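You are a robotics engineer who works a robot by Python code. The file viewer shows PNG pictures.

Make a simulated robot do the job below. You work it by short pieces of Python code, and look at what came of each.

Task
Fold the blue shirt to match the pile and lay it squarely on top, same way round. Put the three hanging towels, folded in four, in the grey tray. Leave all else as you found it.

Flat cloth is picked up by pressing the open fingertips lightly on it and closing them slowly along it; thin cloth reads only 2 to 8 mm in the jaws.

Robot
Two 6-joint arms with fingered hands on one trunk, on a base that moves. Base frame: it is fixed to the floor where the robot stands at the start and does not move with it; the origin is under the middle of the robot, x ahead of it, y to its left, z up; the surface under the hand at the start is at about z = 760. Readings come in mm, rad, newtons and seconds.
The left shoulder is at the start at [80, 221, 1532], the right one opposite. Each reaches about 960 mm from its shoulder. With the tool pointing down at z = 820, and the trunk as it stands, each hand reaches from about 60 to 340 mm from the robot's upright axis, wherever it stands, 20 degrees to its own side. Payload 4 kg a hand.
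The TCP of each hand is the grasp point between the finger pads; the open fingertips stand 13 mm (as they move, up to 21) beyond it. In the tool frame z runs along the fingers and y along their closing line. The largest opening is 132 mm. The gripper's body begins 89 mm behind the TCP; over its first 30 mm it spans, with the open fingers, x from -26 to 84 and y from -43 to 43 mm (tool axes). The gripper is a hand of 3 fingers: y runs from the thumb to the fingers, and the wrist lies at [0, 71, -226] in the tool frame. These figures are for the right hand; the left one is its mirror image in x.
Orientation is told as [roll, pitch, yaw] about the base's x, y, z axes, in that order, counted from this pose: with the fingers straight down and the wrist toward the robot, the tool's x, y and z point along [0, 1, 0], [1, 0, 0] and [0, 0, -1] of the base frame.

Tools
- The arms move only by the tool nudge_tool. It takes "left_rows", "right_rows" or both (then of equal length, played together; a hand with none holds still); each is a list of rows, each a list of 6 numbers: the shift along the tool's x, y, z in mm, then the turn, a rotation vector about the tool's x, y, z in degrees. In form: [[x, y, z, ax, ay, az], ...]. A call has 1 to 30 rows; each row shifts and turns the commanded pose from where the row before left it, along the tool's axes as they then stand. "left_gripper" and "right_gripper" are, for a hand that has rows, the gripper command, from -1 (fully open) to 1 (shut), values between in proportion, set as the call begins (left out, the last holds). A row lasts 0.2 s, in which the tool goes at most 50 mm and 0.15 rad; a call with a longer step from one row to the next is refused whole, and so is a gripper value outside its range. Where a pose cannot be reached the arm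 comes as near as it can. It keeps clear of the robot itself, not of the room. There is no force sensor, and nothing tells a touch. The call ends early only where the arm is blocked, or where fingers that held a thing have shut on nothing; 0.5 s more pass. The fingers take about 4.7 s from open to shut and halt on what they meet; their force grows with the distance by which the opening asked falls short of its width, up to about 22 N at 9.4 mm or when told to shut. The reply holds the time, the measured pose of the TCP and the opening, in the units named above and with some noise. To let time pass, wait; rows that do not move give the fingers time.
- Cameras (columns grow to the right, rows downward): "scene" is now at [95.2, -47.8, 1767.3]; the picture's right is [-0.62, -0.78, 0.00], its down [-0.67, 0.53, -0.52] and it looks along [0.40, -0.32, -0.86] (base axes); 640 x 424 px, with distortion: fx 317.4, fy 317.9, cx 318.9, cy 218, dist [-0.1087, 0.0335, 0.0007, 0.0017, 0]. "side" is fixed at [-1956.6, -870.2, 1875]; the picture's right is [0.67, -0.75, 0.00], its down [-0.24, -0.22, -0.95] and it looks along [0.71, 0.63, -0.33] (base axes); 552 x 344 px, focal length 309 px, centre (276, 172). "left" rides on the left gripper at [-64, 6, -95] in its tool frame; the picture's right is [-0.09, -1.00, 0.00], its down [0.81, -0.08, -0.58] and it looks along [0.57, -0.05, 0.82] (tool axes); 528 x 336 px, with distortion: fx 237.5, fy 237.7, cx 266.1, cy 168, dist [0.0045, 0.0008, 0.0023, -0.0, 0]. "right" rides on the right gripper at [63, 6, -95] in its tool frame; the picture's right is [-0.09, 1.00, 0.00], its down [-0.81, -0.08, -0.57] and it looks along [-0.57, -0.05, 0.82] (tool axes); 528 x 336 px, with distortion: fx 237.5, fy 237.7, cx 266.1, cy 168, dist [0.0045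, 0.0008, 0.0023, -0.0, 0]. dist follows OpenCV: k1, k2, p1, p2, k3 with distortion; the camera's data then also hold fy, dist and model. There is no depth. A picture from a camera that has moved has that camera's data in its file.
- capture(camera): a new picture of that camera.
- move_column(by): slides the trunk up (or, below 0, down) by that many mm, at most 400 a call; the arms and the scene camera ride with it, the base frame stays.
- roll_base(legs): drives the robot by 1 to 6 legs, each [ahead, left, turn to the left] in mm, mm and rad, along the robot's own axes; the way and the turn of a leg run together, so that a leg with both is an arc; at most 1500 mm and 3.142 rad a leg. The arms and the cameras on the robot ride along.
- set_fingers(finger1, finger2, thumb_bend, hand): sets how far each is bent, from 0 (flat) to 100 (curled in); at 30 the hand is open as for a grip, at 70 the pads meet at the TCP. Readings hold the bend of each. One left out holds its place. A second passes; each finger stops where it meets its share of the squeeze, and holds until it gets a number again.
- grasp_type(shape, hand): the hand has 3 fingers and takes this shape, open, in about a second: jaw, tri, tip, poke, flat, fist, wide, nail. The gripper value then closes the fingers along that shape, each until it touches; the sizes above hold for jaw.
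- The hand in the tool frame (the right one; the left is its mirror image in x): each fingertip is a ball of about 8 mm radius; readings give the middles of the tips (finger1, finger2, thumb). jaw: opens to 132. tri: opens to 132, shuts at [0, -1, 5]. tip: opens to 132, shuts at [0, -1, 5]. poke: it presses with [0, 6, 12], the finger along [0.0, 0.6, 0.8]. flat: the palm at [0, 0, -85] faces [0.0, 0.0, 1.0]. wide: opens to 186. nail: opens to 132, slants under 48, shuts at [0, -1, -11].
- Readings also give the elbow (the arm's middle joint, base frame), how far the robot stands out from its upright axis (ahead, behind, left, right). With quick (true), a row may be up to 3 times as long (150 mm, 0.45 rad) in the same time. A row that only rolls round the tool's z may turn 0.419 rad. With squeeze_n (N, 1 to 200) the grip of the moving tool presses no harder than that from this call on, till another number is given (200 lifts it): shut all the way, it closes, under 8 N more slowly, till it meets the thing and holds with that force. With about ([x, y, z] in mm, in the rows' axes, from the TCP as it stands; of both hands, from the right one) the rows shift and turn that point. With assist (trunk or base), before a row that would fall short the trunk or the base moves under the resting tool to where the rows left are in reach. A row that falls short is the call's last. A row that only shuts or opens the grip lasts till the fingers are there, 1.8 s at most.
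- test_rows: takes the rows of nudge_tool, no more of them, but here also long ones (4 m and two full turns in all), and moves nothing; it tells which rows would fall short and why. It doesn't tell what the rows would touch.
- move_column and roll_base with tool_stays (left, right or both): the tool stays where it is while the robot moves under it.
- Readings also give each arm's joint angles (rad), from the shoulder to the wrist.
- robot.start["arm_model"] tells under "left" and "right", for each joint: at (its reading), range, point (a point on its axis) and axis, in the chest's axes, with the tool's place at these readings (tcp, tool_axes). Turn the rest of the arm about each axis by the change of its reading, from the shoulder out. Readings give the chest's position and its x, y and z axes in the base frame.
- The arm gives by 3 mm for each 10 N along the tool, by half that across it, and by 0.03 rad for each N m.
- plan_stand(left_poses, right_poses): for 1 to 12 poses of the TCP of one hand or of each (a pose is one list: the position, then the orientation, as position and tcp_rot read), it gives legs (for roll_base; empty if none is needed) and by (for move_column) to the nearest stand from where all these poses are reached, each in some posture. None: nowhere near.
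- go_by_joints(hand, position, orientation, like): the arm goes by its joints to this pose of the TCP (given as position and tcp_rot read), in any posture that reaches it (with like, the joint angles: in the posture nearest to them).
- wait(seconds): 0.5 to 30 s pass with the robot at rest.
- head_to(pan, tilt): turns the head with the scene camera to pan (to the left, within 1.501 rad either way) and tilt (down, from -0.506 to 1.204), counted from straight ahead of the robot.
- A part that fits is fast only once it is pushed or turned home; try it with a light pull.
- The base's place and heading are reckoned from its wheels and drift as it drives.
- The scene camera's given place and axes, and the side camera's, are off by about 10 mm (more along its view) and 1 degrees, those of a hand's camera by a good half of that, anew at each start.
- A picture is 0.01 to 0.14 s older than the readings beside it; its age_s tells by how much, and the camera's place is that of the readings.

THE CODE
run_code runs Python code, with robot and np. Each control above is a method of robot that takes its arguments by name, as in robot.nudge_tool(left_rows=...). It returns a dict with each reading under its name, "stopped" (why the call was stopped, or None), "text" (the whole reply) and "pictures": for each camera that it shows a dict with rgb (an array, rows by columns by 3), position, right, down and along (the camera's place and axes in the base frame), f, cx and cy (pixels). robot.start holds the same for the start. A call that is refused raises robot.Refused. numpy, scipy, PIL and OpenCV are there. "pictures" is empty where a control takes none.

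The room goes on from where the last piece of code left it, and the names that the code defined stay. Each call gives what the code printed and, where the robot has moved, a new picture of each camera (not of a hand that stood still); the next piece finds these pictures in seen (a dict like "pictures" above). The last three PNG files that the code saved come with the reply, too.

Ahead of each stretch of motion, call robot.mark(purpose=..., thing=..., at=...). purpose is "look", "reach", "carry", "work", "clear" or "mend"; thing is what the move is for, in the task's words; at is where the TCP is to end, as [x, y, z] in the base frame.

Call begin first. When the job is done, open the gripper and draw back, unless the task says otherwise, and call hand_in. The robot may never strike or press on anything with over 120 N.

Request:
begin()

```text
The code runs in /workdir/runs/start0.
time: 0.0
left_position: [728.4, 220.5, 1021.1]
left_tcp_rot: [0.003, -0.499, 0.0]
left_gripper_width: 132.0
left_shape: jaw
left_bend: [30.0, 30.0, 30.0]
left_fingertips: [[-12.0, 73.4, 4.8], [12.2, 75.0, 5.2], [0.5, -74.4, 4.3]]
left_joint angles: [-0.002, 0.641, 0.0, 1.045, -0.002, -1.88, 0.003]
left_elbow: [334.0, 220.0, 1254.0]
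right_position: [208.5, -270.3, 1682.8]
right_tcp_rot: [0.0, 0.0, 0.002]
right_gripper_width: 132.0
right_shape: jaw
right_bend: [30.0, 30.0, 30.0]
right_fingertips: [[12.1, 74.1, 4.9], [-11.6, 73.9, 4.7], [0.3, -73.6, 5.4]]
right_joint angles: [0.248, 1.677, 0.0, 2.089, 0.164, 1.833, -0.15]
right_elbow: [438.0, -311.0, 1610.0]
trunk travel left (down, up): [-785.0, 55.0]
robot x, y, heading: [4.3, -1.3, -0.0]
stands out: [810.0, 290.0, 290.0, 380.0]
chest position: [4.9, -0.5, 1532.2]
chest axes: [[1.0, 0.0, -0.0032], [0.0, 1.0, 0.0003], [0.0032, -0.0003, 1.0]]
head pan, tilt: [-0.672, 1.025]
at 0 s; pictures: scene, right, left, side
```

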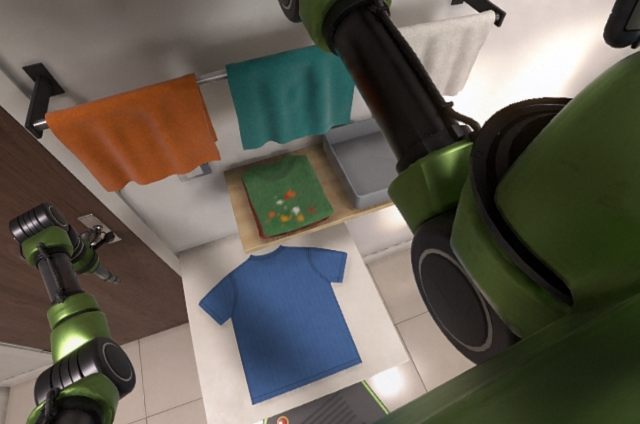

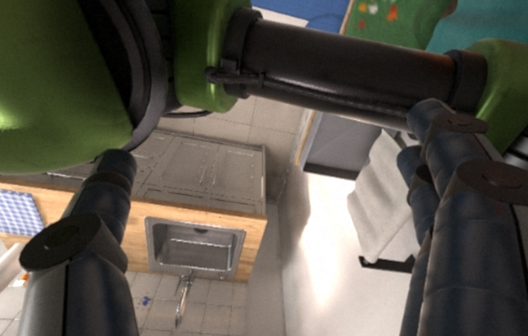

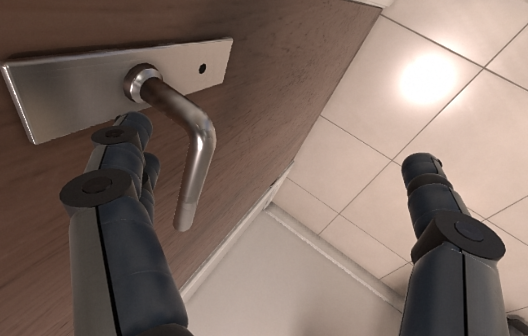

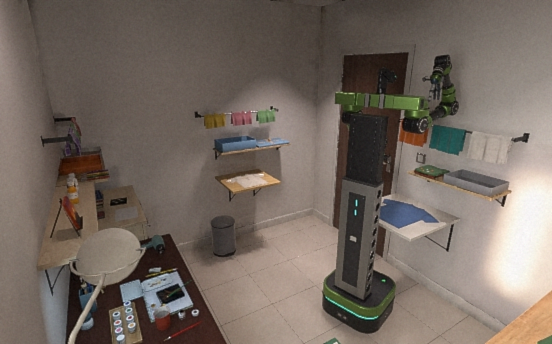

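```python
import cv2, json
from PIL import Image
st=robot.start
for k,v in st.items():
    if k not in('pictures',): print(k, v if k!='text' else '')
for k,p in st['pictures'].items():
    print(k,{a:b for a,b in p.items() if a!='rgb'})
def save(p,name,scale=2,crop=None):
    im=p['rgb'] if isinstance(p,dict) else p
    if crop: im=im[crop[1]:crop[3],crop[0]:crop[2]]
    im=cv2.resize(np.ascontiguousarray(im),None,fx=scale,fy=scale,interpolation=cv2.INTER_CUBIC)
    Image.fromarray(im).save(name)
save(st['pictures']['scene'],'s0.png',2.5)
save(st['pictures']['side'],'side0.png',5,(300,40,552,344))
```

```text
stopped None
text 
time 0.0
left_position [728.4, 220.5, 1021.1]
left_tcp_rot [0.003, -0.499, 0.0]
left_gripper_width 132.0
left_shape jaw
left_bend [30.0, 30.0, 30.0]
left_fingertips [[-12.0, 73.4, 4.8], [12.2, 75.0, 5.2], [0.5, -74.4, 4.3]]
left_joint angles [-0.002, 0.641, 0.0, 1.045, -0.002, -1.88, 0.003]
left_elbow [334.0, 220.0, 1254.0]
right_position [208.5, -270.3, 1682.8]
right_tcp_rot [0.0, 0.0, 0.002]
right_gripper_width 132.0
right_shape jaw
right_bend [30.0, 30.0, 30.0]
right_fingertips [[12.1, 74.1, 4.9], [-11.6, 73.9, 4.7], [0.3, -73.6, 5.4]]
right_joint angles [0.248, 1.677, 0.0, 2.089, 0.164, 1.833, -0.15]
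right_elbow [438.0, -311.0, 1610.0]
trunk travel left (down, up) [-785.0, 55.0]
robot x, y, heading [4.3, -1.3, -0.0]
stands out [810.0, 290.0, 290.0, 380.0]
chest position [4.9, -0.5, 1532.2]
chest axes [[1.0, 0.0, -0.0032], [0.0, 1.0, 0.0003], [0.0032, -0.0003, 1.0]]
head pan, tilt [-0.672, 1.025]
arm_model {'left': {'at': [-0.0014, 0.63984, 0.0, 1.04475, -0.00227, -1.88007, 0.00384], 'range': [[-1.8675, 1.8675], [-1.15192, 2.16421], [0.0, 0.0], [0.03491, 2.56563], [-2.86234, 2.86234], [-2.00713, 2.00713], [-3.00197, 3.00197]], 'point': [[74.7, 221.4, 103.9], [75.1, 221.3, 0.3], [142.5, 221.2, -89.7], [330.3, 220.9, -277.0], [443.4, 220.7, -302.0], [674.4, 220.4, -274.8], [661.0, 220.6, -343.5]], 'axis': [[-0.0032, 0.0003, 1.0], [-0.0014, -1.0, 0.0003], [0.0, 0.0, 0.0], [-0.0014, -1.0, 0.0003], [-0.9932, 0.0014, -0.1167], [-0.0011, -1.0, -0.0019], [0.1911, -0.002, 0.9816]], 'slides': [False, False, False, False, False, False, False], 'tcp': [721.8, 221.1, -506.4], 'tool_axes': [[-0.0026, 1.0, 0.0026], [0.8747, 0.001, 0.4846], [0.4846, 0.0035, -0.8747]]}, 'right': {'at': [0.24784, 1.67761, 0.0, 2.08986, 0.16406, 1.83242, -0.15027], 'range': [[-1.8675, 1.8675], [-1.15192, 2.16421], [0.0, 0.0], [0.03491, 2.56563], [-2.86234, 2.86234], [-2.00713, 2.00713], [-3.00197, 3.00197]], 'point': [[74.7, -220.3, 104.1], [75.1, -220.3, 0.5], [183.5, -247.7, 12.8], [432.3, -310.7, 79.4], [399.6, -302.5, 190.2], [266.9, -269.0, 378.2], [222.3, -269.1, 324.3]], 'axis': [[0.0032, -0.0003, -1.0], [-0.2452, -0.9695, -0.0005], [0.0, 0.0, 0.0], [-0.2452, -0.9695, -0.0005], [-0.5706, 0.1439, 0.8085], [-0.1139, -0.9889, 0.0957], [-0.6381, -0.001, -0.77]], 'slides': [False, False, False, False, False, False, False], 'tcp': [197.6, -269.2, 152.2], 'tool_axes': [[-0.0013, 1.0, -0.0002], [1.0, 0.0013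, 0.0061], [0.0061, -0.0002, -1.0]]}}
scene {'position': array([  95.2,  -47.8, 1767.3]), 'right': array([-0.6219, -0.7831,  0.0017]), 'down': array([-0.6709,  0.5316, -0.5171]), 'along': array([ 0.404 , -0.3227, -0.8559]), 'f': 317.4, 'cx': 318.9, 'cy': 218.0, 'fy': 317.9, 'dist': array([-0.1087,  0.0335,  0.0007,  0.0017,  0.    ]), 'model': 'radial', 'age_s': 0.021}
right {'position': array([ 214.8, -206.7, 1777.2]), 'right': array([ 9.958e-01, -9.110e-02,  9.000e-04]), 'down': array([-0.0751, -0.8154,  0.5739]), 'along': array([-0.0514, -0.5717, -0.8188]), 'f': 237.5, 'cx': 266.1, 'cy': 168.0, 'fy': 237.7, 'dist': array([ 0.0045,  0.0008,  0.0023, -0.    ,  0.    ]), 'model': 'radial', 'age_s': 0.041}
left {'position': array([ 687.7,  156.2, 1106.8]), 'right': array([-0.873 , -0.0932, -0.4787]), 'down': array([-0.3449,  0.8118,  0.4711]), 'along': array([ 0.3447,  0.5765, -0.7409]), 'f': 237.5, 'cx': 266.1, 'cy': 168.0, 'fy': 237.7, 'dist': array([ 0.0045,  0.0008,  0.0023, -0.    ,  0.    ]), 'model': 'radial', 'age_s': 0.019}
side {'position': array([-1956.6,  -870.2,  1875. ]), 'right': array([ 0.665 , -0.7469,  0.    ]), 'down': array([-0.2431, -0.2165, -0.9455]), 'along': array([ 0.7062,  0.6288, -0.3256]), 'f': 309.1, 'cx': 276.0, 'cy': 172.0, 'age_s': 0.079}
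at 0 s; pictures: s0.png, side0.png
```

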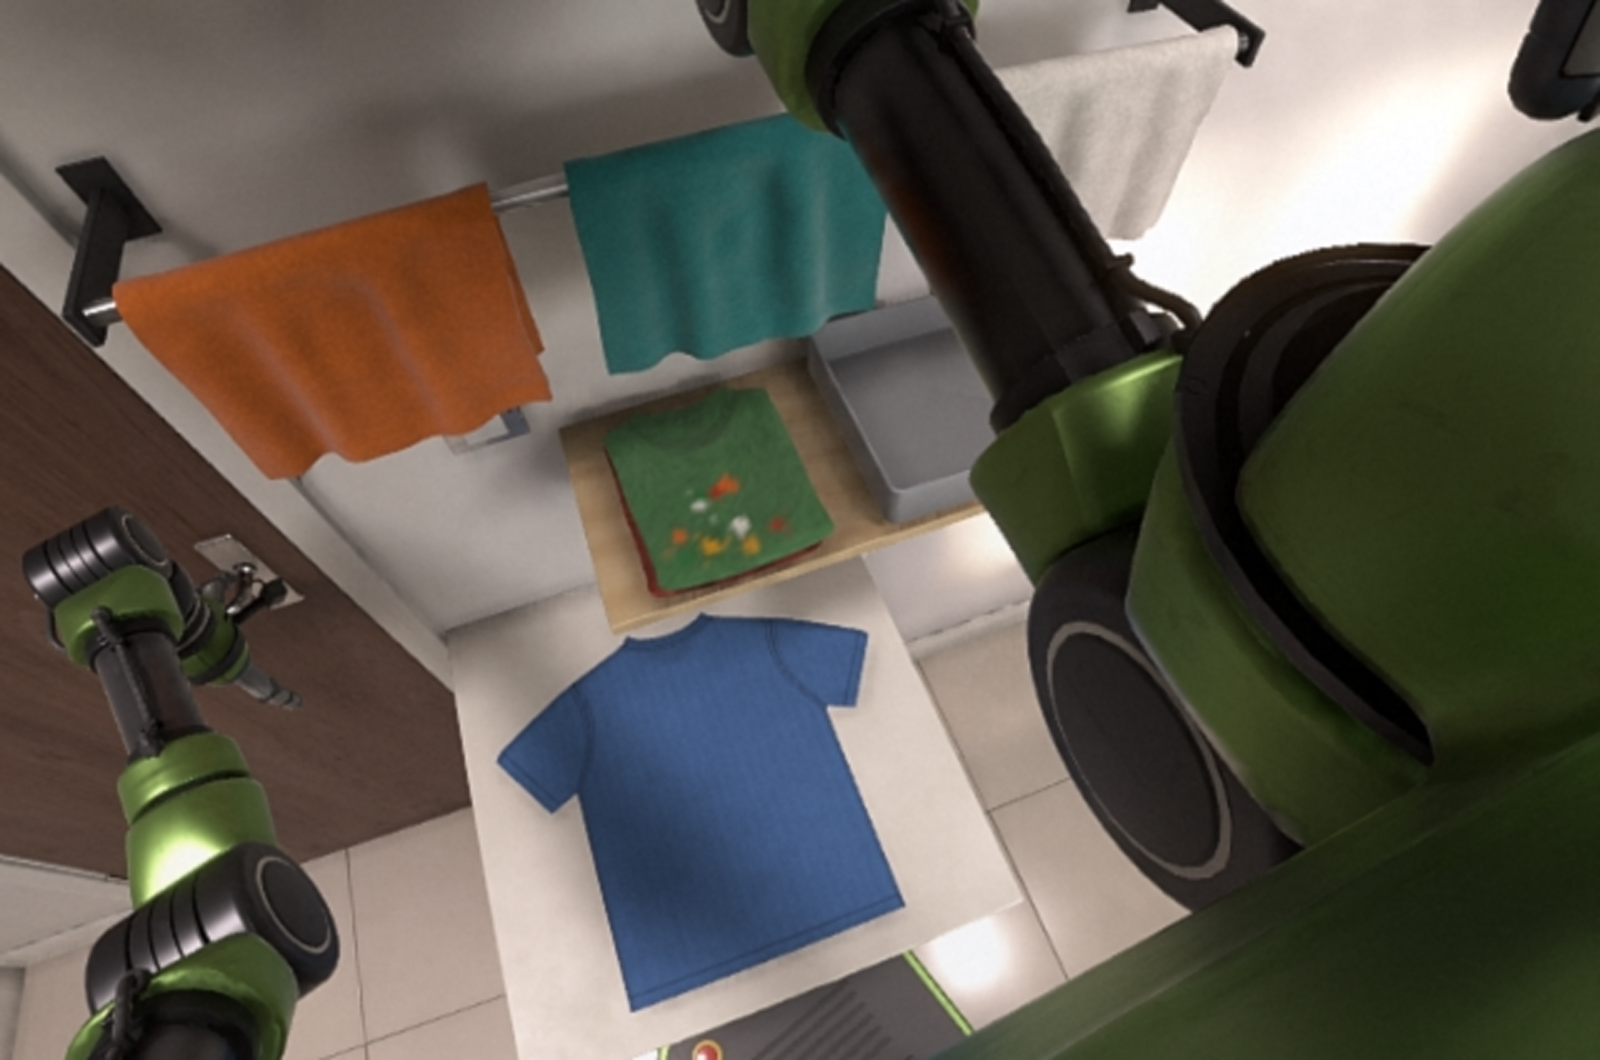

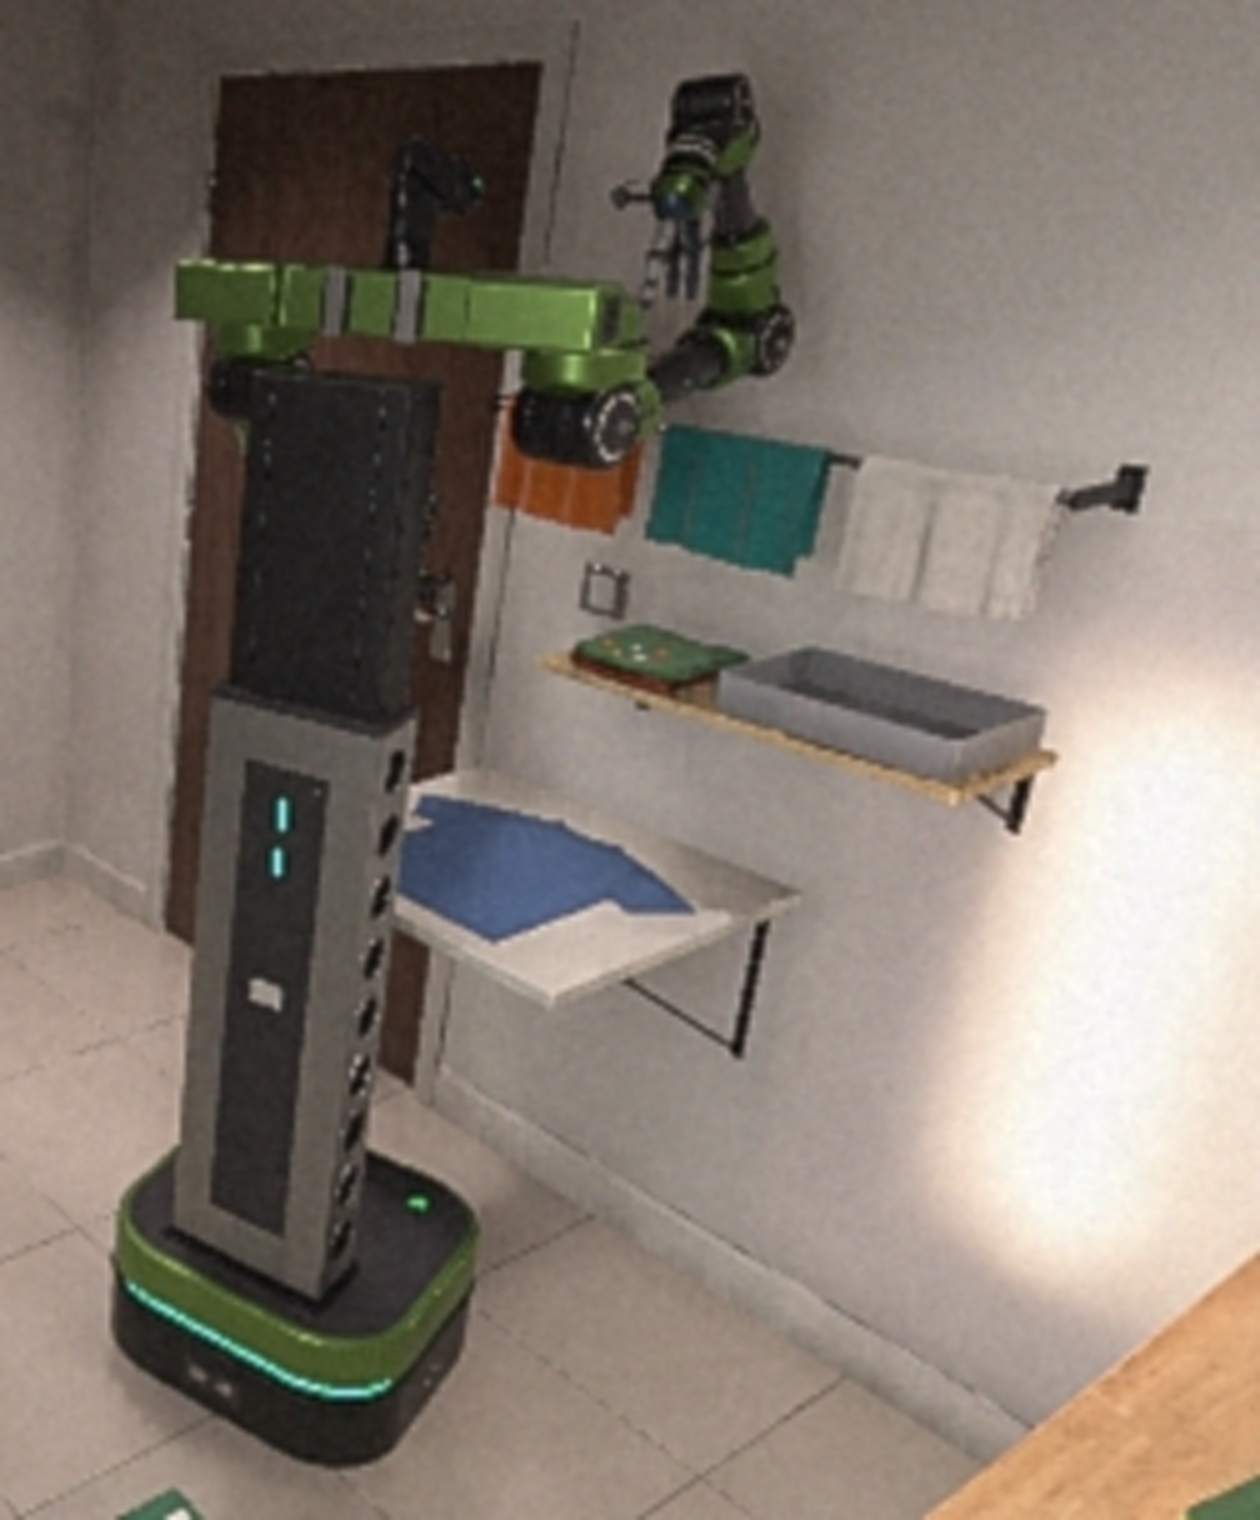

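```python
def ray(p,u,v):
    if 'dist' in p and p['dist'] is not None:
        K=np.array([[p['f'],0,p['cx']],[0,p.get('fy',p['f']),p['cy']],[0,0,1.]])
        x,y=cv2.undistortPointsIter(np.array([[[u,v]]],float),K,np.array(p['dist'],float),None,None,(3,100,1e-9))[0,0]
    else:
        x,y=(u-p['cx'])/p['f'],(v-p['cy'])/p['f']
    d=np.array(p['right'])*x+np.array(p['down'])*y+np.array(p['along'])
    return np.array(p['position'],float),d/np.linalg.norm(d)
def onz(p,u,v,z):
    o,d=ray(p,u,v); return o+d*(z-o[2])/d[2]
def onx(p,u,v,x):
    o,d=ray(p,u,v); return o+d*(x-o[0])/d[0]
def ony(p,u,v,y):
    o,d=ray(p,u,v); return o+d*(y-o[1])/d[1]
def proj(p,P):
    P=np.atleast_2d(np.array(P,float))-p['position']
    c=np.stack([P@p['right'],P@p['down'],P@p['along']],1)
    x,y=c[:,0]/c[:,2],c[:,1]/c[:,2]
    if 'dist' in p:
        k1,k2,p1,p2,k3=p['dist']; r2=x*x+y*y; rad=1+k1*r2+k2*r2**2+k3*r2**3
        x,y=x*rad+2*p1*x*y+p2*(r2+2*x*x), y*rad+p1*(r2+2*y*y)+2*p2*x*y
    return np.stack([p['f']*x+p['cx'],p.get('fy',p['f'])*y+p['cy']],1)
def tri(*obs):
    A=np.zeros((3,3));b=np.zeros(3);R=[]
    for p,u,v in obs:
        o,d=ray(p,u,v);M=np.eye(3)-np.outer(d,d);A+=M;b+=M@o;R.append((o,d))
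    P=np.linalg.solve(A,b)
    return P.round(1),[round(float(np.linalg.norm(np.cross(P-o,d))),1) for o,d in R]
np.set_printoptions(suppress=True,precision=1,linewidth=160)
S=st['pictures']['scene'];D=st['pictures']['side']
def s(u,v): return (S,(u+.5)/2.5-.5,(v+.5)/2.5-.5)
def d(u,v): return (D,(u+.5)/5-.5+300,(v+.5)/5-.5+40)
print('table FR',tri(s(1022,902),d(553,993)))
print('shirt hem R',tri(s(904,905),d(495,941)))
print('sleeve R',tri(s(867,632),d(697,911)))
print('shelf FL',tri(s(614,629),d(540,661)))
print('tray FL',tri(s(893,490),d(720,672)))
print('tray BL',tri(s(808,335),d(808,647)))
print('teal top L',tri(s(566,162),d(668,425)))
print('teal bot L',tri(s(610,374),d(646,538)))
print('white top R',tri(s(1236,30),d(1062,487)))
print('orange bot L',tri(s(272,478),d(497,503)))
for n,(u,v) in dict(tabFR=(1022,902),tabBL=(445,633),tabL=(515,1050),tabR=(862,557),hemR=(904,905),hemL=(632,1011),armpitL=(578,793),slL1=(553,813),slL2=(498,762),shL=(583,682),neckL=(626,638),neckR=(704,614),shR=(772,619),slR2=(867,632),slR1=(857,707),armpitR=(828,707)).items():
    print(n,onz(*s(u,v),760))
save(D,'side1.png',5,(170,90,310,270))
save(S,'pile.png',8,(215,135,400,265))
```

```text
table FR (array([  17.9, -327.8,  768.3]), [1.8, 1.8])
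shirt hem R (array([ 104. , -216.1,  770.3]), [1.1, 1.1])
sleeve R (array([ 396.7, -409.6,  771.1]), [2.1, 2.1])
shelf FL (array([ 455.5, -111.4, 1082.4]), [0.8, 0.8])
tray FL (array([ 376.6, -385.8, 1150.7]), [3.4, 3.4])
tray BL (array([ 586.5, -451.5, 1150.9]), [3.6, 3.6])
teal top L (array([ 558.7, -219.3, 1461.5]), [8.0, 8.0])
teal bot L (array([ 552.8, -211.6, 1281. ]), [0.6, 0.6])
white top R (array([ 386.7, -716.4, 1471. ]), [8.8, 8.8])
orange bot L (array([ 637.9,   55.1, 1279.1]), [3.2, 3.2])
tabFR [  16.6 -328.4  760. ]
tabBL [769.4  55.9 760. ]
tabL [254.1 227.7 760. ]
tabR [ 497.1 -489.4  760. ]
hemR [ 103.7 -216.8  760. ]
hemL [208.  100.4 760. ]
armpitL [457.8  18.7 760. ]
slL1 [455.5  57.2 760. ]
slL2 [556.5  82.1 760. ]
shL [583.2 -64.5 760. ]
neckL [ 602.2 -146.2  760. ]
neckR [ 565.1 -253.5  760. ]
shR [ 499.3 -324.2  760. ]
slR2 [ 401.1 -415.7  760. ]
slR1 [ 326.7 -333.7  760. ]
armpitR [ 350.7 -303.6  760. ]
at 0 s; pictures: side1.png, pile.png
```

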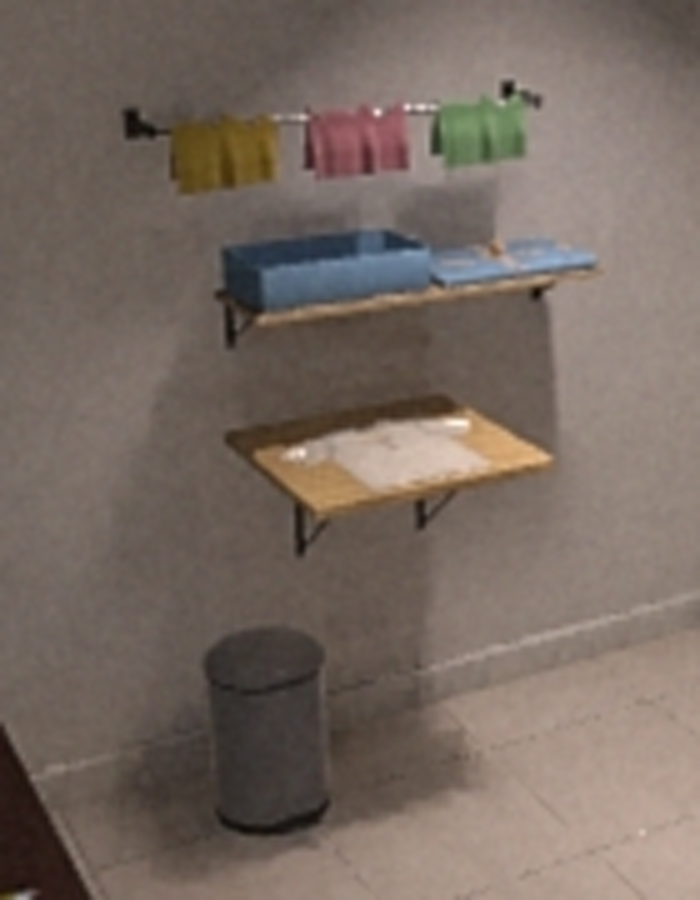

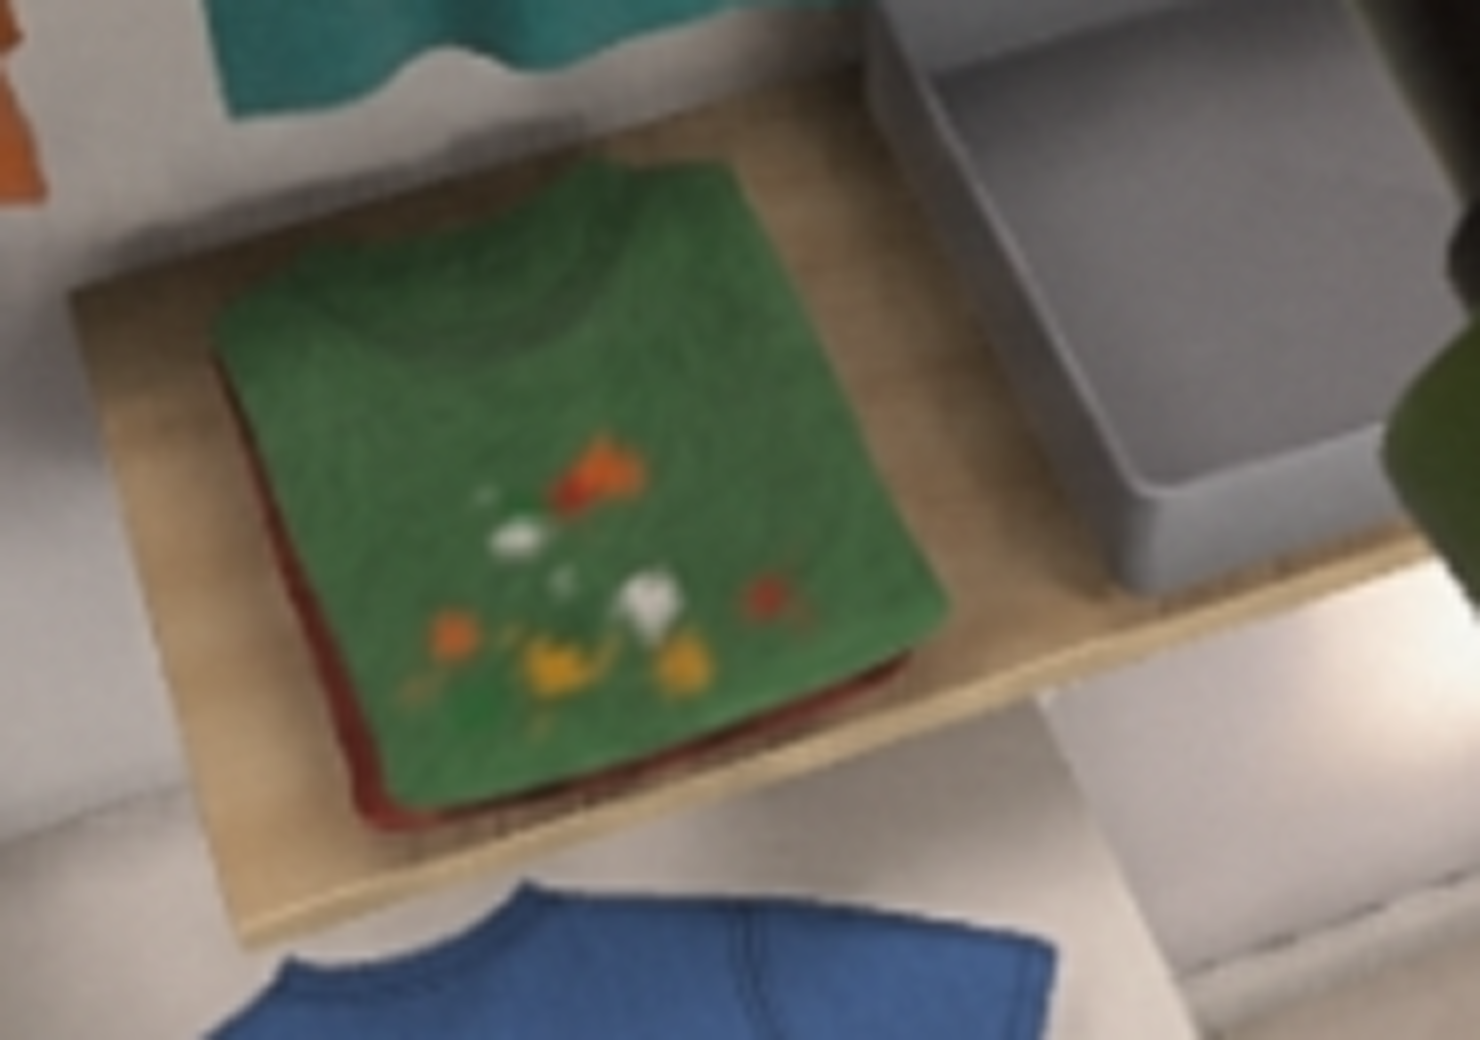

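```python
import time,os
print(os.cpu_count())
from scipy.spatial.transform import Rotation as Rot
R0=np.array([[0,1,0],[1,0,0],[0,0,-1.]]).T
def rpy2R(r): return Rot.from_euler('xyz',r).as_matrix()@R0
def R2rpy(R): return Rot.from_matrix(R@R0.T).as_euler('xyz')
AM=st['arm_model']
class Arm:
    def __init__(s,m):
        idx=[0,1,3,4,5,6]
        s.at=np.array(m['at'])[idx]; s.rng=np.array(m['range'])[idx]
        s.p=np.array(m['point'])[idx]; s.a=np.array(m['axis'])[idx]; s.a/=np.linalg.norm(s.a,axis=1)[:,None]
        s.tcp=np.array(m['tcp']); U,_,Vt=np.linalg.svd(np.array(m['tool_axes']).T); s.R=U@Vt
        s.K=[np.array([[0,-a[2],a[1]],[a[2],0,-a[0]],[-a[1],a[0],0]]) for a in s.a]; s.K2=[k@k for k in s.K]
    def fk(s,q):
        R=np.eye(3);t=np.zeros(3);P=np.zeros((6,3));A=np.zeros((6,3))
        for i in range(6):
            P[i]=R@s.p[i]+t;A[i]=R@s.a[i]
            th=q[i]-s.at[i];Ri=np.eye(3)+np.sin(th)*s.K[i]+(1-np.cos(th))*s.K2[i]
            t=t+R@(s.p[i]-Ri@s.p[i]);R=R@Ri
        return R@s.tcp+t,R@s.R,P,A
    def ik(s,p,R,q0,it=40,lim=True):
        q=np.array(q0,float)
        for k in range(it):
            pp,RR,P,A=s.fk(q)
            e=np.r_[(p-pp)/200,Rot.from_matrix(R@RR.T).as_rotvec()]
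            if np.linalg.norm(e)<1e-4: break
            J=np.r_[np.cross(A,pp-P).T/200,A.T]
            dq=J.T@np.linalg.solve(J@J.T+1e-4*np.eye(6),e)
            dq*=min(1,0.5/np.abs(dq).max());q+=dq
            if lim:q=np.clip(q,s.rng[:,0],s.rng[:,1])
        return q,np.linalg.norm(e)
    def margin(s,q): return np.minimum(q-s.rng[:,0],s.rng[:,1]-q).min()
ARM={h:Arm(AM[h]) for h in('left','right')}
for h in ARM:
    a=ARM[h]
    p,R,P,A=a.fk(np.array([0,0,np.pi/2,0,0,0]));print(h,p,'\n',R.round(2).tolist(),'\n',P,'\n',A.round(2).tolist())
# wall frame
TH=np.radians(-18.4)
def Rz(t): return np.array([[np.cos(t),-np.sin(t),0],[np.sin(t),np.cos(t),0],[0,0,1]])
def W(P): return np.array(P)@Rz(TH)
def B(P): return np.array(P)@Rz(TH).T
for n,(u,v) in dict(tabFR=(1022,902),tabF2=(640,1058),tabBL=(445,633),tabB2=(595,581),tabL=(515,1050),tabR=(862,557),hemR=(904,905),hemL=(632,1011),armpitL=(578,793),slL1=(553,813),slL2=(498,762),shL=(583,682),neckL=(626,638),neckR=(704,614),shR=(772,619),slR2=(867,632),slR1=(857,707),armpitR=(828,707)).items():
    print(n,W(onz(*s(u,v),762)))
def pl(u,v): return (S,(u+.5)/8-.5+215,(v+.5)/8-.5+135)
for n,(u,v),z in [('pBL',(215,325),1105),('pBR',(732,162),1105),('pFR',(955,622),1105),('pFL',(392,815),1105),('neckL',(310,245),1105),('neckR',(598,158),1105),('shBL',(68,292),1075),('shFL',(240,925),1075),('shF',(1420,535),1075),('shB',(860,65),1075),('trayFL',(1140,495),1143),('trayBL',(865,0),1143)]:
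    print(n,W(onz(*pl(u,v),z)))
print([m for m in dir(robot) if not m.startswith('_')])
```

```text
2
left [ 674.4  221.2 -319.9] 
 [[-0.0, -0.65, 0.76], [1.0, 0.0, 0.0], [-0.0, 0.76, 0.65]] 
 [[  74.7  221.4  103.9]
 [  75.1  221.3    0.3]
 [ 114.3  221.2 -374.5]
 [ 223.8  221.2 -412.2]
 [ 456.4  221.2 -411.4]
 [ 526.4  221.3 -411.2]] 
 [[-0.0, 0.0, 1.0], [-0.0, -1.0, 0.0], [-0.0, -1.0, 0.0], [-1.0, 0.0, -0.0], [0.0, -1.0, 0.0], [-1.0, 0.0, -0.0]]
right [ 674.3 -220.3 -319.5] 
 [[-0.0, -0.65, 0.76], [1.0, -0.0, 0.0], [-0.0, 0.76, 0.65]] 
 [[  74.7 -220.3  104.1]
 [  75.1 -220.3    0.5]
 [ 114.3 -220.4 -374.3]
 [ 223.8 -220.4 -411.9]
 [ 456.4 -220.4 -411.1]
 [ 526.3 -220.4 -410.8]] 
 [[0.0, -0.0, -1.0], [0.0, -1.0, 0.0], [0.0, -1.0, 0.0], [1.0, 0.0, 0.0], [0.0, -1.0, 0.0], [1.0, 0.0, 0.0]]
tabFR [ 119.4 -305.8  762. ]
tabF2 [117.1 164.6 762. ]
tabBL [711.3 295.3 762. ]
tabB2 [720.1  72.5 762. ]
tabL [169.1 295.6 762. ]
tabR [ 625.1 -306.9  762. ]
hemR [ 166.7 -172.7  762. ]
hemL [165.6 160.6 762. ]
armpitL [427.8 161.9 762. ]
slL1 [413.6 197.7 762. ]
slL2 [501.3 253.  762. ]
shL [572.8 122.6 762. ]
neckL [616.6  51.3 762. ]
neckR [615.2 -62.1 762. ]
shR [ 575.2 -149.8  762. ]
slR2 [ 511.  -267.4  762. ]
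slR1 [ 414.7 -213.1  762. ]
armpitR [ 427.9 -177.1  762. ]
pBL [ 677.7   -4.3 1105. ]
pBR [ 686.1 -190.3 1105. ]
pFR [ 483.6 -194.  1105. ]
pFL [ 477.9  -13.2 1105. ]
neckL [ 700.6  -42.7 1105. ]
neckR [ 704. -147. 1105.]
shBL [ 737.    42.6 1075. ]
shFL [ 474.1   40.3 1075. ]
shF [ 479.8 -359.3 1075. ]
shB [ 742.  -258.9 1075. ]
trayFL [ 484.8 -252.4 1143. ]
trayBL [ 707.9 -247.4 1143. ]
['Refused', 'start']
at 0 s; pictures: none, as the robot has not moved
```

```python
np.set_printoptions(suppress=True,precision=2,linewidth=170)
def Rx(t): return Rot.from_rotvec([t,0,0]).as_matrix()
def Ry(t): return Rot.from_rotvec([0,t,0]).as_matrix()
rad=np.radians
def ori(yaw,fwd=0,left=0):
    # tool down with yaw (deg, W frame); then fingers point forward by fwd and to the left by left
    v=np.array([rad(left),-rad(fwd),0]); return Rot.from_rotvec(v).as_matrix()@Rz(rad(yaw))@R0
BOX=dict(table=([118,-307,735],[730,297,760]),shelf=([468,-790,1055],[735,44,1080]),wall=([725,-2000,0],[900,2000,2600]),
 tray=([480,-740,1078],[712,-247,1148]),pile=([476,-196,1078],[705,-2,1108]),rail=([588,-620,1452],[612,330,1478]),
 brk=([600,-60,950],[730,10,1057]),tow_o=([580,15,1275],[620,295,1475]),tow_t=([580,-305,1275],[620,-25,1475]),tow_w=([580,-610,1275],[620,-330,1475]),
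 handle=([650,380,960],[730,560,1100]))
def spheres(h,q,stand):
    p,R,P,A=ARM[h].fk(q); sg=1 if h=='right' else -1
    L=[]
    def seg(a,b,r,n):
        for t in np.linspace(0,1,n): L.append(np.r_[a+(b-a)*t,r])
    T=lambda x,y,z:p+R@np.array([sg*x,y,z])
    seg(P[1],P[2],55,5);seg(P[2]-25*A[2],P[2]+25*A[2],62,2);seg(P[2],P[3],55,3);seg(P[3],P[4],44,6)
    seg(P[4]-25*A[4],P[4]+25*A[4],54,2);seg(P[4],P[5],45,3);seg(P[5],T(0,0,-105),42,3);seg(T(30,6,-108),T(63,6,-108),25,2)
    seg(T(0,25,-80),T(0,18,-35),24,3);seg(T(0,-25,-80),T(0,-18,-35),20,3)
    L=np.array(L); L[:,:3]=L[:,:3]@Rz(rad(stand[2])).T+np.array([stand[0],stand[1],stand[3]]); return L
def boxd(L,names=None):
    out={}
    for n,(lo,hi) in BOX.items():
        if names is not None and n not in names: continue
        dd=np.maximum(np.array(lo)-L[:,:3],L[:,:3]-np.array(hi))
        di=np.linalg.norm(np.maximum(dd,0),axis=1)+np.minimum(dd.max(1),0)-L[:,3]
        out[n]=di.min()
    return out
def armarm(L1,L2):
    return (np.linalg.norm(L1[:,None,:3]-L2[None,:,:3],axis=2)-L1[:,None,3]-L2[None,:,3]).min()
def toC(p,R,stand):
    M=Rz(rad(stand[2])).T; return M@(np.array(p,float)-np.array([stand[0],stand[1],stand[3]])),M@R
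def ik_all(h,p,R,stand):
    # closed form seeds: wrist centre, then both wrist flips
    a=ARM[h]; pc,Rc=toC(p,R,stand); w=pc+Rc@np.array([0,71,-226.]); sh=a.p[1]
    dx,dy,dz=w-sh; yaw=np.arctan2(dy,dx); q1=yaw if h=='left' else -yaw
    r=np.hypot(dx,dy); Dd=np.hypot(r,dz); l1=376.8;l2=344.1
    c=(Dd*Dd-l1*l1-l2*l2)/(2*l1*l2)
    if abs(c)>1: return []
    e=np.arccos(c); q4=e+(np.pi/2-1.3595); al=np.arctan2(r,-dz)-np.arctan2(l2*np.sin(e),l1+l2*np.cos(e)); q2=al-0.1042
    out=[]
    _,_,P,A=a.fk(np.array([q1,q2,q4,0,0,0])); sg=-1 if h=='left' else 1
    f=A[3]*sg; ax=A[4]; n=np.cross(ax,f); t=Rc@np.array([0,-0.645,0.764])
    b=np.arccos(np.clip(t@f,-1,1)); ph=np.arctan2(np.cross(n,t)@A[3],n@t)
    for q5,q6 in((ph,b),((ph+2*np.pi)%(2*np.pi)-np.pi,-b)):
        _,R2,P,A=a.fk(np.array([q1,q2,q4,q5,q6,0])); q7=Rot.from_matrix(Rc@R2.T).as_rotvec()@A[5]
        q,er=a.ik(pc,Rc,[q1,q2,q4,q5,q6,q7],it=8,lim=False)
        if er<3e-3: out.append(q)
    return out
def best(h,p,R,stand,flip=None):
    qs=ik_all(h,p,R,stand)
    if flip is not None: qs=[q for q in qs if np.sign(q[4])==flip]
    if not qs: return None,-9
    m=[ARM[h].margin(q) for q in qs]; i=int(np.argmax(m)); return qs[i],m[i]
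def q6(r,h): return np.array(r[h+'_joint angles'])[[0,1,3,4,5,6]]
print(ik_all('left',np.array(st['left_position']),rpy2R(st['left_tcp_rot']),(4.9,-.5,0,1532.2)),q6(st,'left'))
print(ik_all('right',np.array(st['right_position']),rpy2R(st['right_tcp_rot']),(4.9,-.5,0,1532.2)),q6(st,'right'))
for zc in (1250,1350,1450):
  stand=(-130,0,0,zc); print('zc',zc)
  for h,p in(('left',(487,232,775)),('right',(190,152,775)),('right',(487,-243,775)),('left',(190,-163,775))):
    print(h,p,' '.join('%d:%.2f'%(y,best(h,p,ori(y),stand)[1]) for y in range(-180,180,30)))
```

```text
[array([-0.  ,  0.65,  1.01,  3.14,  1.87, -3.14]), array([-0.  ,  0.65,  1.01, -0.  , -1.87,  0.  ])] [-0.    0.64  1.04 -0.   -1.88  0.  ]
[array([ 0.24,  1.66,  2.08,  0.16,  1.85, -0.14]), array([ 0.24,  1.66,  2.08, -2.98, -1.85,  3.  ])] [ 0.25  1.68  2.09  0.16  1.83 -0.15]
zc 1250
left (487, 232, 775) -180:-0.12 -150:0.40 -120:0.42 -90:0.14 -60:-0.13 -30:-0.33 0:-0.41 30:-0.34 60:-0.15 90:0.12 120:0.40 150:0.44
right (190, 152, 775) -180:0.34 -150:0.35 -120:-0.08 -90:0.46 -60:0.28 -30:-0.01 0:-0.30 30:-0.53 60:-0.61 90:-0.49 120:-0.24 150:0.05
right (487, -243, 775) -180:-0.09 -150:0.46 -120:0.39 -90:0.11 -60:-0.16 -30:-0.35 0:-0.41 30:-0.32 60:-0.12 90:0.15 120:0.43 150:0.38
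left (190, -163, 775) -180:0.34 -150:0.05 -120:-0.24 -90:-0.48 -60:-0.59 -30:-0.51 0:-0.28 30:0.00 60:0.30 90:0.44 120:-0.10 150:0.36
zc 1350
left (487, 232, 775) -180:-0.11 -150:0.51 -120:0.64 -90:0.35 -60:0.11 -30:-0.03 0:-0.07 30:-0.04 60:0.10 90:0.33 120:0.62 150:0.56
right (190, 152, 775) -180:0.57 -150:0.46 -120:-0.06 -90:0.58 -60:0.51 -30:0.19 0:-0.08 30:-0.27 60:-0.33 90:-0.24 120:-0.03 150:0.26
right (487, -243, 775) -180:-0.08 -150:0.58 -120:0.61 -90:0.32 -60:0.09 -30:-0.04 0:-0.07 30:-0.02 60:0.12 90:0.36 120:0.65 150:0.48
left (190, -163, 775) -180:0.57 -150:0.26 -120:-0.02 -90:-0.23 -60:-0.31 -30:-0.25 0:-0.06 30:0.21 60:0.52 90:0.57 120:-0.08 150:0.47
zc 1450
left (487, 232, 775) -180:-0.10 -150:0.68 -120:0.86 -90:0.57 -60:-9.00 -30:-9.00 0:-9.00 30:-9.00 60:-9.00 90:0.54 120:0.85 150:0.73
right (190, 152, 775) -180:0.73 -150:0.59 -120:-0.04 -90:0.74 -60:0.74 -30:0.43 0:0.19 30:0.05 60:0.01 90:0.07 120:0.23 150:0.49
right (487, -243, 775) -180:-0.06 -150:0.76 -120:0.83 -90:0.52 -60:-9.00 -30:-9.00 0:-9.00 30:-9.00 60:-9.00 90:0.58 120:0.87 150:0.65
left (190, -163, 775) -180:0.72 -150:0.49 -120:0.24 -90:0.09 -60:0.04 -30:0.08 0:0.21 30:0.45 60:0.76 90:0.72 120:-0.07 150:0.61
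at 0 s; pictures: none, as the robot has not moved
```

```python
def evalkf(kfs,stand,names=('shelf','wall','brk','tray','tow_o','tow_t','handle','rail'),flip=-1,verbose=False):
    m=9;c=999;aa=999
    for kf in kfs:
        Ls=[]
        for h,(p,R) in kf.items():
            q,mm=best(h,p,R,stand,flip)
            if q is None: return -9,-999,-999
            m=min(m,mm);L=spheres(h,q,stand);Ls.append(L);bd=boxd(L,names);c=min(c,min(bd.values()))
            if verbose: print(h,np.array(p),q,'m%.2f'%mm,min(bd,key=bd.get),'%.0f'%min(bd.values()))
        if len(Ls)==2:
            x=armarm(*Ls);aa=min(aa,x)
            if verbose: print('   armarm %.0f'%x)
    return m,c,aa
def foldkf(side,far,yf,yn):
    near='left' if far=='right' else 'right'; sg=side; vc=-6
    V=lambda x:vc+sg*x
    f0=0 if side>0 else 5
    return [{far:((487,V(238),775),ori(yf,f0)),near:((190,V(158),775),ori(yn))},
            {far:((487,V(92),885),ori(yf,25,sg*10)),near:((190,V(92),830),ori(yn,0,sg*10))},
            {far:((487,V(-54),785),ori(yf,20,sg*30)),near:((190,V(26),785),ori(yn,0,sg*30))}]
import itertools
t0=time.time()
for side,far,yf,cands in((1,'left',-155,[(u,v,ps) for u in(-100,0) for v in(150,300,420) for ps in(-20,-40,-60)]),(-1,'left',170,[(u,v,ps) for u in(-100,0) for v in(0,150,300) for ps in(-20,-40,-60)]),
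                         (-1,'right',155,[(u,v,ps) for u in(-100,0) for v in(-150,-300,-420) for ps in(20,40,60)]),(1,'right',-170,[(u,v,ps) for u in(-100,0) for v in(0,-150,-300) for ps in(20,40,60)])):
  res=[]
  for yn in(0,180):
    for c in cands:
        stand=c+(1400,); r=evalkf(foldkf(side,far,yf,yn),stand); res.append((min(r[0]*100,r[1],r[2]),yn,stand,np.round(r,2)))
  res.sort(key=lambda x:-x[0]); print(side,far)
  for x in res[:6]: print('  ',x[1:])
print(time.time()-t0)
```

```text
1 left
   (180, (0, 150, -40, 1400), array([ 0.06, 31.41,  8.29]))
   (180, (-100, 150, -40, 1400), array([ -0.04,  31.41, -27.06]))
   (0, (0, 150, -40, 1400), array([ -0.34,  31.41, -46.97]))
   (180, (0, 150, -60, 1400), array([  0.13,  31.41, -54.31]))
   (0, (-100, 150, -40, 1400), array([ -0.32,  31.41, -65.65]))
   (180, (-100, 150, -60, 1400), array([  0.06,  31.41, -71.08]))
-1 left
   (180, (0, 150, -60, 1400), array([ 0.03, 15.05, 22.44]))
   (180, (0, 0, -20, 1400), array([ 0.32, 16.01, -6.96]))
   (180, (-100, 150, -60, 1400), array([ -0.  ,  15.94, -10.63]))
   (180, (0, 150, -40, 1400), array([-0.11, 14.56, 59.03]))
   (180, (-100, 150, -40, 1400), array([-0.14, 14.52, 51.05]))
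   (180, (-100, 0, -20, 1400), array([  0.25,  16.71, -20.12]))
-1 right
   (180, (0, -300, 60, 1400), array([ 0.05, 15.12, 65.79]))
   (180, (0, -150, 40, 1400), array([-0.01, 21.41,  6.2 ]))
   (180, (-100, -150, 40, 1400), array([ -0.08,  24.24, -26.46]))
   (0, (0, -300, 60, 1400), array([ -0.45,  15.12, -42.43]))
   (0, (0, -150, 40, 1400), array([ -0.33,  21.41, -47.64]))
   (180, (0, -150, 60, 1400), array([  0.09,  30.12, -63.14]))
1 right
   (180, (0, -150, 60, 1400), array([-0.02, 32.7 ,  2.41]))
   (180, (0, -300, 60, 1400), array([-0.03, 32.7 , 59.17]))
   (180, (0, -150, 40, 1400), array([-0.04, 32.7 , 59.13]))
   (180, (-100, -150, 40, 1400), array([-0.1 , 32.7 , 41.54]))
   (180, (0, 0, 60, 1400), array([ -0.02,  32.7 , -12.07]))
   (180, (0, 0, 20, 1400), array([  0.31,  32.71, -20.59]))
0.9640336036682129
at 0 s; pictures: none, as the robot has not moved
```

```python
from scipy.optimize import differential_evolution as DE
for z in(250,300): print([onz(*d(u,v),z).round() for u,v in((352,1268),(320,1297),(170,1228))])
print(tri(s(705,1053),d(418,1203)))
def foldkf(side,far,x):
    near='left' if far=='right' else 'right'; sg=side; vc=-6; V=lambda x:vc+sg*x
    yf,yn,fw,lf,fn,ln=x
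    return [{far:((487,V(238),775),ori(yf,0)),near:((190,V(158),775),ori(yn))},
            {far:((487,V(92),885),ori(yf,fw,sg*lf/2)),near:((190,V(92),830),ori(yn,fn/2,sg*ln/2))},
            {far:((487,V(-54),785),ori(yf,fw,sg*lf)),near:((190,V(26),785),ori(yn,fn,sg*ln))}]
def sc(r): return min(r[0]*200,r[1]*1.5,r[2])
t0=time.time()
for far,sg in(('left',1),('right',-1)):
    def f(x):
        stand=tuple(x[:4]); return -min(sc(evalkf(foldkf(1,far,x[4:10]),stand)),sc(evalkf(foldkf(-1,far,x[10:16]),stand)))
    bb=[(150,215),(155,205),(5,40),(15,40),(-20,20),(15,40)]
    bd=[(-200,60),(-350,350),(-70,0) if sg>0 else (0,70),(1250,1500)]+bb+bb
    r=DE(f,bd,popsize=3,maxiter=40,seed=1,polish=False,tol=0);print(far,-r.fun,r.x.round(),time.time()-t0)
    for sd,xx in((1,r.x[4:10]),(-1,r.x[10:16])): print(evalkf(foldkf(sd,far,xx),tuple(r.x[:4]),verbose=True))
```

```text
[array([ -59., -131.,  250.]), array([-148., -123.,  250.]), array([-164.,  122.,  250.])]
[array([-117., -154.,  300.]), array([-204., -146.,  300.]), array([-219.,   92.,  300.])]
(array([170.6,  -4.7, 222.2]), [125.0, 125.0])
left -0.31712818789865693 [ -83.  242.  -67. 1253.  193.  199.   17.   36.   18.   37.  179.  188.   33.   24.    5.   21.] 35.75504803657532
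left [487 232 775] [ 1.   -0.24  2.27 -0.25 -1.38 -2.79] m0.21 shelf 113
right [190 152 775] [-1.28  0.05  1.98  0.14 -1.35  2.95] m0.05 shelf 291
   armarm 4
left [487  86 885] [ 0.28  0.    2.25 -1.01 -1.68 -2.56] m0.31 shelf 13
right [190  86 830] [-0.9   0.01  2.1   0.65 -1.35  2.77] m0.23 shelf 279
   armarm 14
left [487 -60 785] [ 0.03  0.33  1.4  -1.24 -1.75 -2.24] m0.26 shelf 88
right [190  20 785] [-0.58  0.    1.79  1.21 -1.3   2.41] m0.59 shelf 321
   armarm 17
(np.float64(0.051734346533368836), np.float64(13.242732913029315), np.float64(4.408263383176191))
left [ 487 -244  775] [ 0.08  0.55  1.26 -0.61 -1.46 -2.11] m0.55 shelf -0
right [ 190 -164  775] [-0.56  0.24  1.73  0.46 -1.44  2.46] m0.54 shelf 277
   armarm 85
left [487 -98 885] [ 0.05  0.02  2.12 -1.   -1.27 -2.11] m0.45 shelf 50
right [190 -98 830] [-0.77  0.15  2.02  0.21 -1.47  2.59] m0.41 shelf 265
   armarm 40
left [487  48 785] [ 0.46 -0.47  2.2  -0.87 -0.61 -1.86] m0.37 shelf 146
right [190 -32 785] [-1.04 -0.    2.02 -0.1  -1.22  2.73] m0.27 shelf 291
   armarm 64
(np.float64(0.2744611613023822), np.float64(-0.21141879193243795), np.float64(39.56639933912277))
right 26.161166287465278 [  46. -233.   54. 1453.  191.  169.   35.   27.   11.   37.  201.  166.   22.   23.   15.   18.] 70.7216112613678
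right [487 232 775] [-0.35  0.57  0.62 -0.75 -0.99 -1.68] m0.59 shelf 55
left [190 152 775] [-0.16 -0.21  1.66  0.64 -1.1   1.98] m0.90 shelf 296
   armarm 145
right [487  86 885] [-0.53 -0.12  1.64 -1.36 -1.22 -1.49] m0.79 shelf 56
left [190  86 830] [-0.59 -0.48  1.97  0.21 -0.73  2.37] m0.59 shelf 272
   armarm 40
right [487 -60 785] [-0.38 -0.46  1.52 -1.75 -0.97 -0.74] m0.69 shelf 145
left [190  20 785] [-1.28 -0.46  1.71 -1.02 -0.7  -2.62] m0.38 shelf 305
   armarm 81
(np.float64(0.3795826222836238), np.float64(54.517971710140046), np.float64(40.22062226615387))
right [ 487 -244  775] [ 0.74 -0.57  1.9   0.18 -0.65  2.87] m0.13 shelf 17
left [ 190 -164  775] [-1.41 -0.36  1.78 -0.21 -0.75 -2.81] m0.19 shelf 277
   armarm 70
right [487 -98 885] [-0.31 -0.4   2.02 -0.96 -1.23 -2.23] m0.55 shelf 22
left [190 -98 830] [-0.98 -0.53  2.    0.4  -0.67  2.77] m0.23 shelf 274
   armarm 94
right [487  48 785] [-0.45  0.15  1.15 -1.05 -1.32 -2.02] m0.69 shelf 94
left [190 -32 785] [-0.42 -0.48  1.76  1.13 -0.89  1.88] m0.68 shelf 309
   armarm 99
(np.float64(0.13308201310245504), np.float64(17.440777524976852), np.float64(70.1354310798919))
at 0 s; pictures: none, as the robot has not moved
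```

```python
def cem(f,x0,sig,lo,hi,n=40,it=30,seed=0):
    rng=np.random.default_rng(seed);m=np.array(x0,float);s_=np.array(sig,float);bx=m.copy();bf=f(m)
    for k in range(it):
        X=np.clip(m+s_*rng.standard_normal((n,len(m))),lo,hi);X[0]=bx;F=np.array([f(x) for x in X]);i=np.argsort(-F)[:max(4,n//5)]
        if F[i[0]]>bf: bf=F[i[0]];bx=X[i[0]].copy()
        s_=0.7*s_+0.3*np.sqrt(((X[i]-m)**2).mean(0));m=0.3*m+0.7*X[i].mean(0)
    return bx,bf
def foldkf(side,far,x):
    near='left' if far=='right' else 'right'; sg=side; vc=-6; V=lambda x:vc+sg*x
    yf,yn,fw,lf,fn,ln=x
    return [{far:((480,V(236),775),ori(yf,4)),near:((190,V(158),775),ori(yn))},
            {far:((480,V(92),875),ori(yf,fw,sg*lf/2)),near:((190,V(92),830),ori(yn,fn/2,sg*ln/2))},
            {far:((480,V(-52),785),ori(yf,fw,sg*lf)),near:((190,V(26),785),ori(yn,fn,sg*ln))}]
def sc(r):
    v=np.array([r[0]*150,r[1]*2,r[2]]); return -15*np.log(np.exp(-np.clip(v,-300,300)/15).sum())
t0=time.time();SOL={}
for far,sg in(('left',1),('right',-1)):
    def f(x):
        stand=tuple(x[:4]); return min(sc(evalkf(foldkf(1,far,x[4:10]),stand)),sc(evalkf(foldkf(-1,far,x[10:16]),stand)))
    lo=[-200,-450,-90,1250]+[150,150,5,15,-20,15]*2; hi=[40,450,90,1520]+[215,210,40,40,20,40]*2
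    x0=[0,220*sg,-50*sg,1420]+[180+15*sg,180-10*sg,25,25,0,20]*2
    x,fv=cem(f,x0,[50,70,10,40]+[10,10,8,8,8,8]*2,lo,hi,n=40,it=45);SOL[far]=x;print(far,fv,x.round(),time.time()-t0)
    for sd,xx in((1,x[4:10]),(-1,x[10:16])): print(evalkf(foldkf(sd,far,xx),tuple(x[:4]),verbose=True))
```

```text
left 31.083837495718015 [  28.  135.  -30. 1433.  200.  206.   24.   18.   16.   27.  179.  177.   15.   29.    1.   28.] 36.38227987289429
left [480 230 775] [ 0.12 -0.43  1.87 -0.62 -0.92 -2.13] m0.69 shelf 126
right [190 152 775] [-1.51 -0.31  1.81 -0.43 -0.91 -2.44] m0.36 shelf 278
   armarm 75
left [480  86 875] [-0.6  -0.25  1.89 -1.13 -1.51 -1.68] m0.50 shelf 41
right [190  86 830] [-1.25 -0.62  2.08 -0.24 -0.54 -2.66] m0.34 shelf 276
   armarm 80
left [480 -58 785] [-0.77  0.26  1.02 -1.17 -1.61 -1.4 ] m0.40 shelf 98
right [190  20 785] [-0.41 -0.69  1.84  1.47 -0.69  1.67] m0.46 shelf 314
   armarm 82
(np.float64(0.33843878946112804), np.float64(41.29445744994881), np.float64(75.42519546655944))
left [ 480 -242  775] [-0.71  0.67  0.49 -0.85 -1.04 -1.53] m0.46 shelf 17
right [ 190 -164  775] [-0.07 -0.6   1.98  0.36 -0.76  2.57] m0.44 shelf 277
   armarm 120
left [480 -98 875] [-0.63 -0.05  1.76 -0.83 -1.13 -1.78] m0.81 shelf 18
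right [190 -98 830] [-0.92 -0.64  2.14 -0.58 -0.97 -2.57] m0.43 shelf 263
   armarm 85
left [480  46 785] [-0.22 -0.42  1.74 -0.85 -0.4  -1.59] m0.73 shelf 119
right [190 -32 785] [-1.44 -0.41  1.81 -0.88 -1.39 -2.18] m0.42 shelf 284
   armarm 102
(np.float64(0.42487659218247864), np.float64(16.68834383914377), np.float64(84.55164534454167))
right 42.55563949507151 [  14. -235.   39. 1412.  210.  181.   24.   18.   14.   19.  187.  208.   19.   22.   15.   15.] 70.95902895927429
right [480 230 775] [-0.55  0.77  0.38 -0.8  -0.71 -1.94] m0.35 shelf 67
left [190 152 775] [ 0.04 -0.34  1.89  0.51 -1.05  2.28] m0.68 shelf 295
   armarm 125
right [480  86 875] [-0.57  0.04  1.67 -0.91 -0.95 -2.19] m0.82 shelf 41
left [190  86 830] [-0.3  -0.57  2.15  0.22 -0.77  2.61] m0.39 shelf 274
   armarm 80
right [480 -58 785] [-0.34 -0.35  1.72 -1.17 -0.48 -1.79] m0.81 shelf 96
left [190  20 785] [-0.95 -0.62  1.97 -0.85 -0.61 -2.47] m0.53 shelf 308
   armarm 120
(np.float64(0.3483989573903641), np.float64(40.941002589981395), np.float64(79.79586385159251))
right [ 480 -242  775] [ 0.16 -0.45  1.94 -0.4  -0.82 -2.56] m0.44 shelf 25
left [ 190 -164  775] [-1.44 -0.3   1.86 -0.67 -1.35 -1.82] m0.43 shelf 275
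   armarm 69
right [480 -98 875] [-0.47 -0.17  1.92 -0.96 -1.37 -2.19] m0.64 shelf 29
left [190 -98 830] [-1.17 -0.53  2.15 -0.58 -1.09 -1.98] m0.42 shelf 274
   armarm 88
right [480  46 785] [-0.62  0.35  1.   -1.07 -1.4  -1.89] m0.61 shelf 99
left [190 -32 785] [-0.63 -0.63  2.02 -0.14 -0.52 -2.48] m0.52 shelf 308
   armarm 94
(np.float64(0.4198722031787323), np.float64(25.467580911255638), np.float64(68.9787063179104))
at 0 s; pictures: none, as the robot has not moved
```

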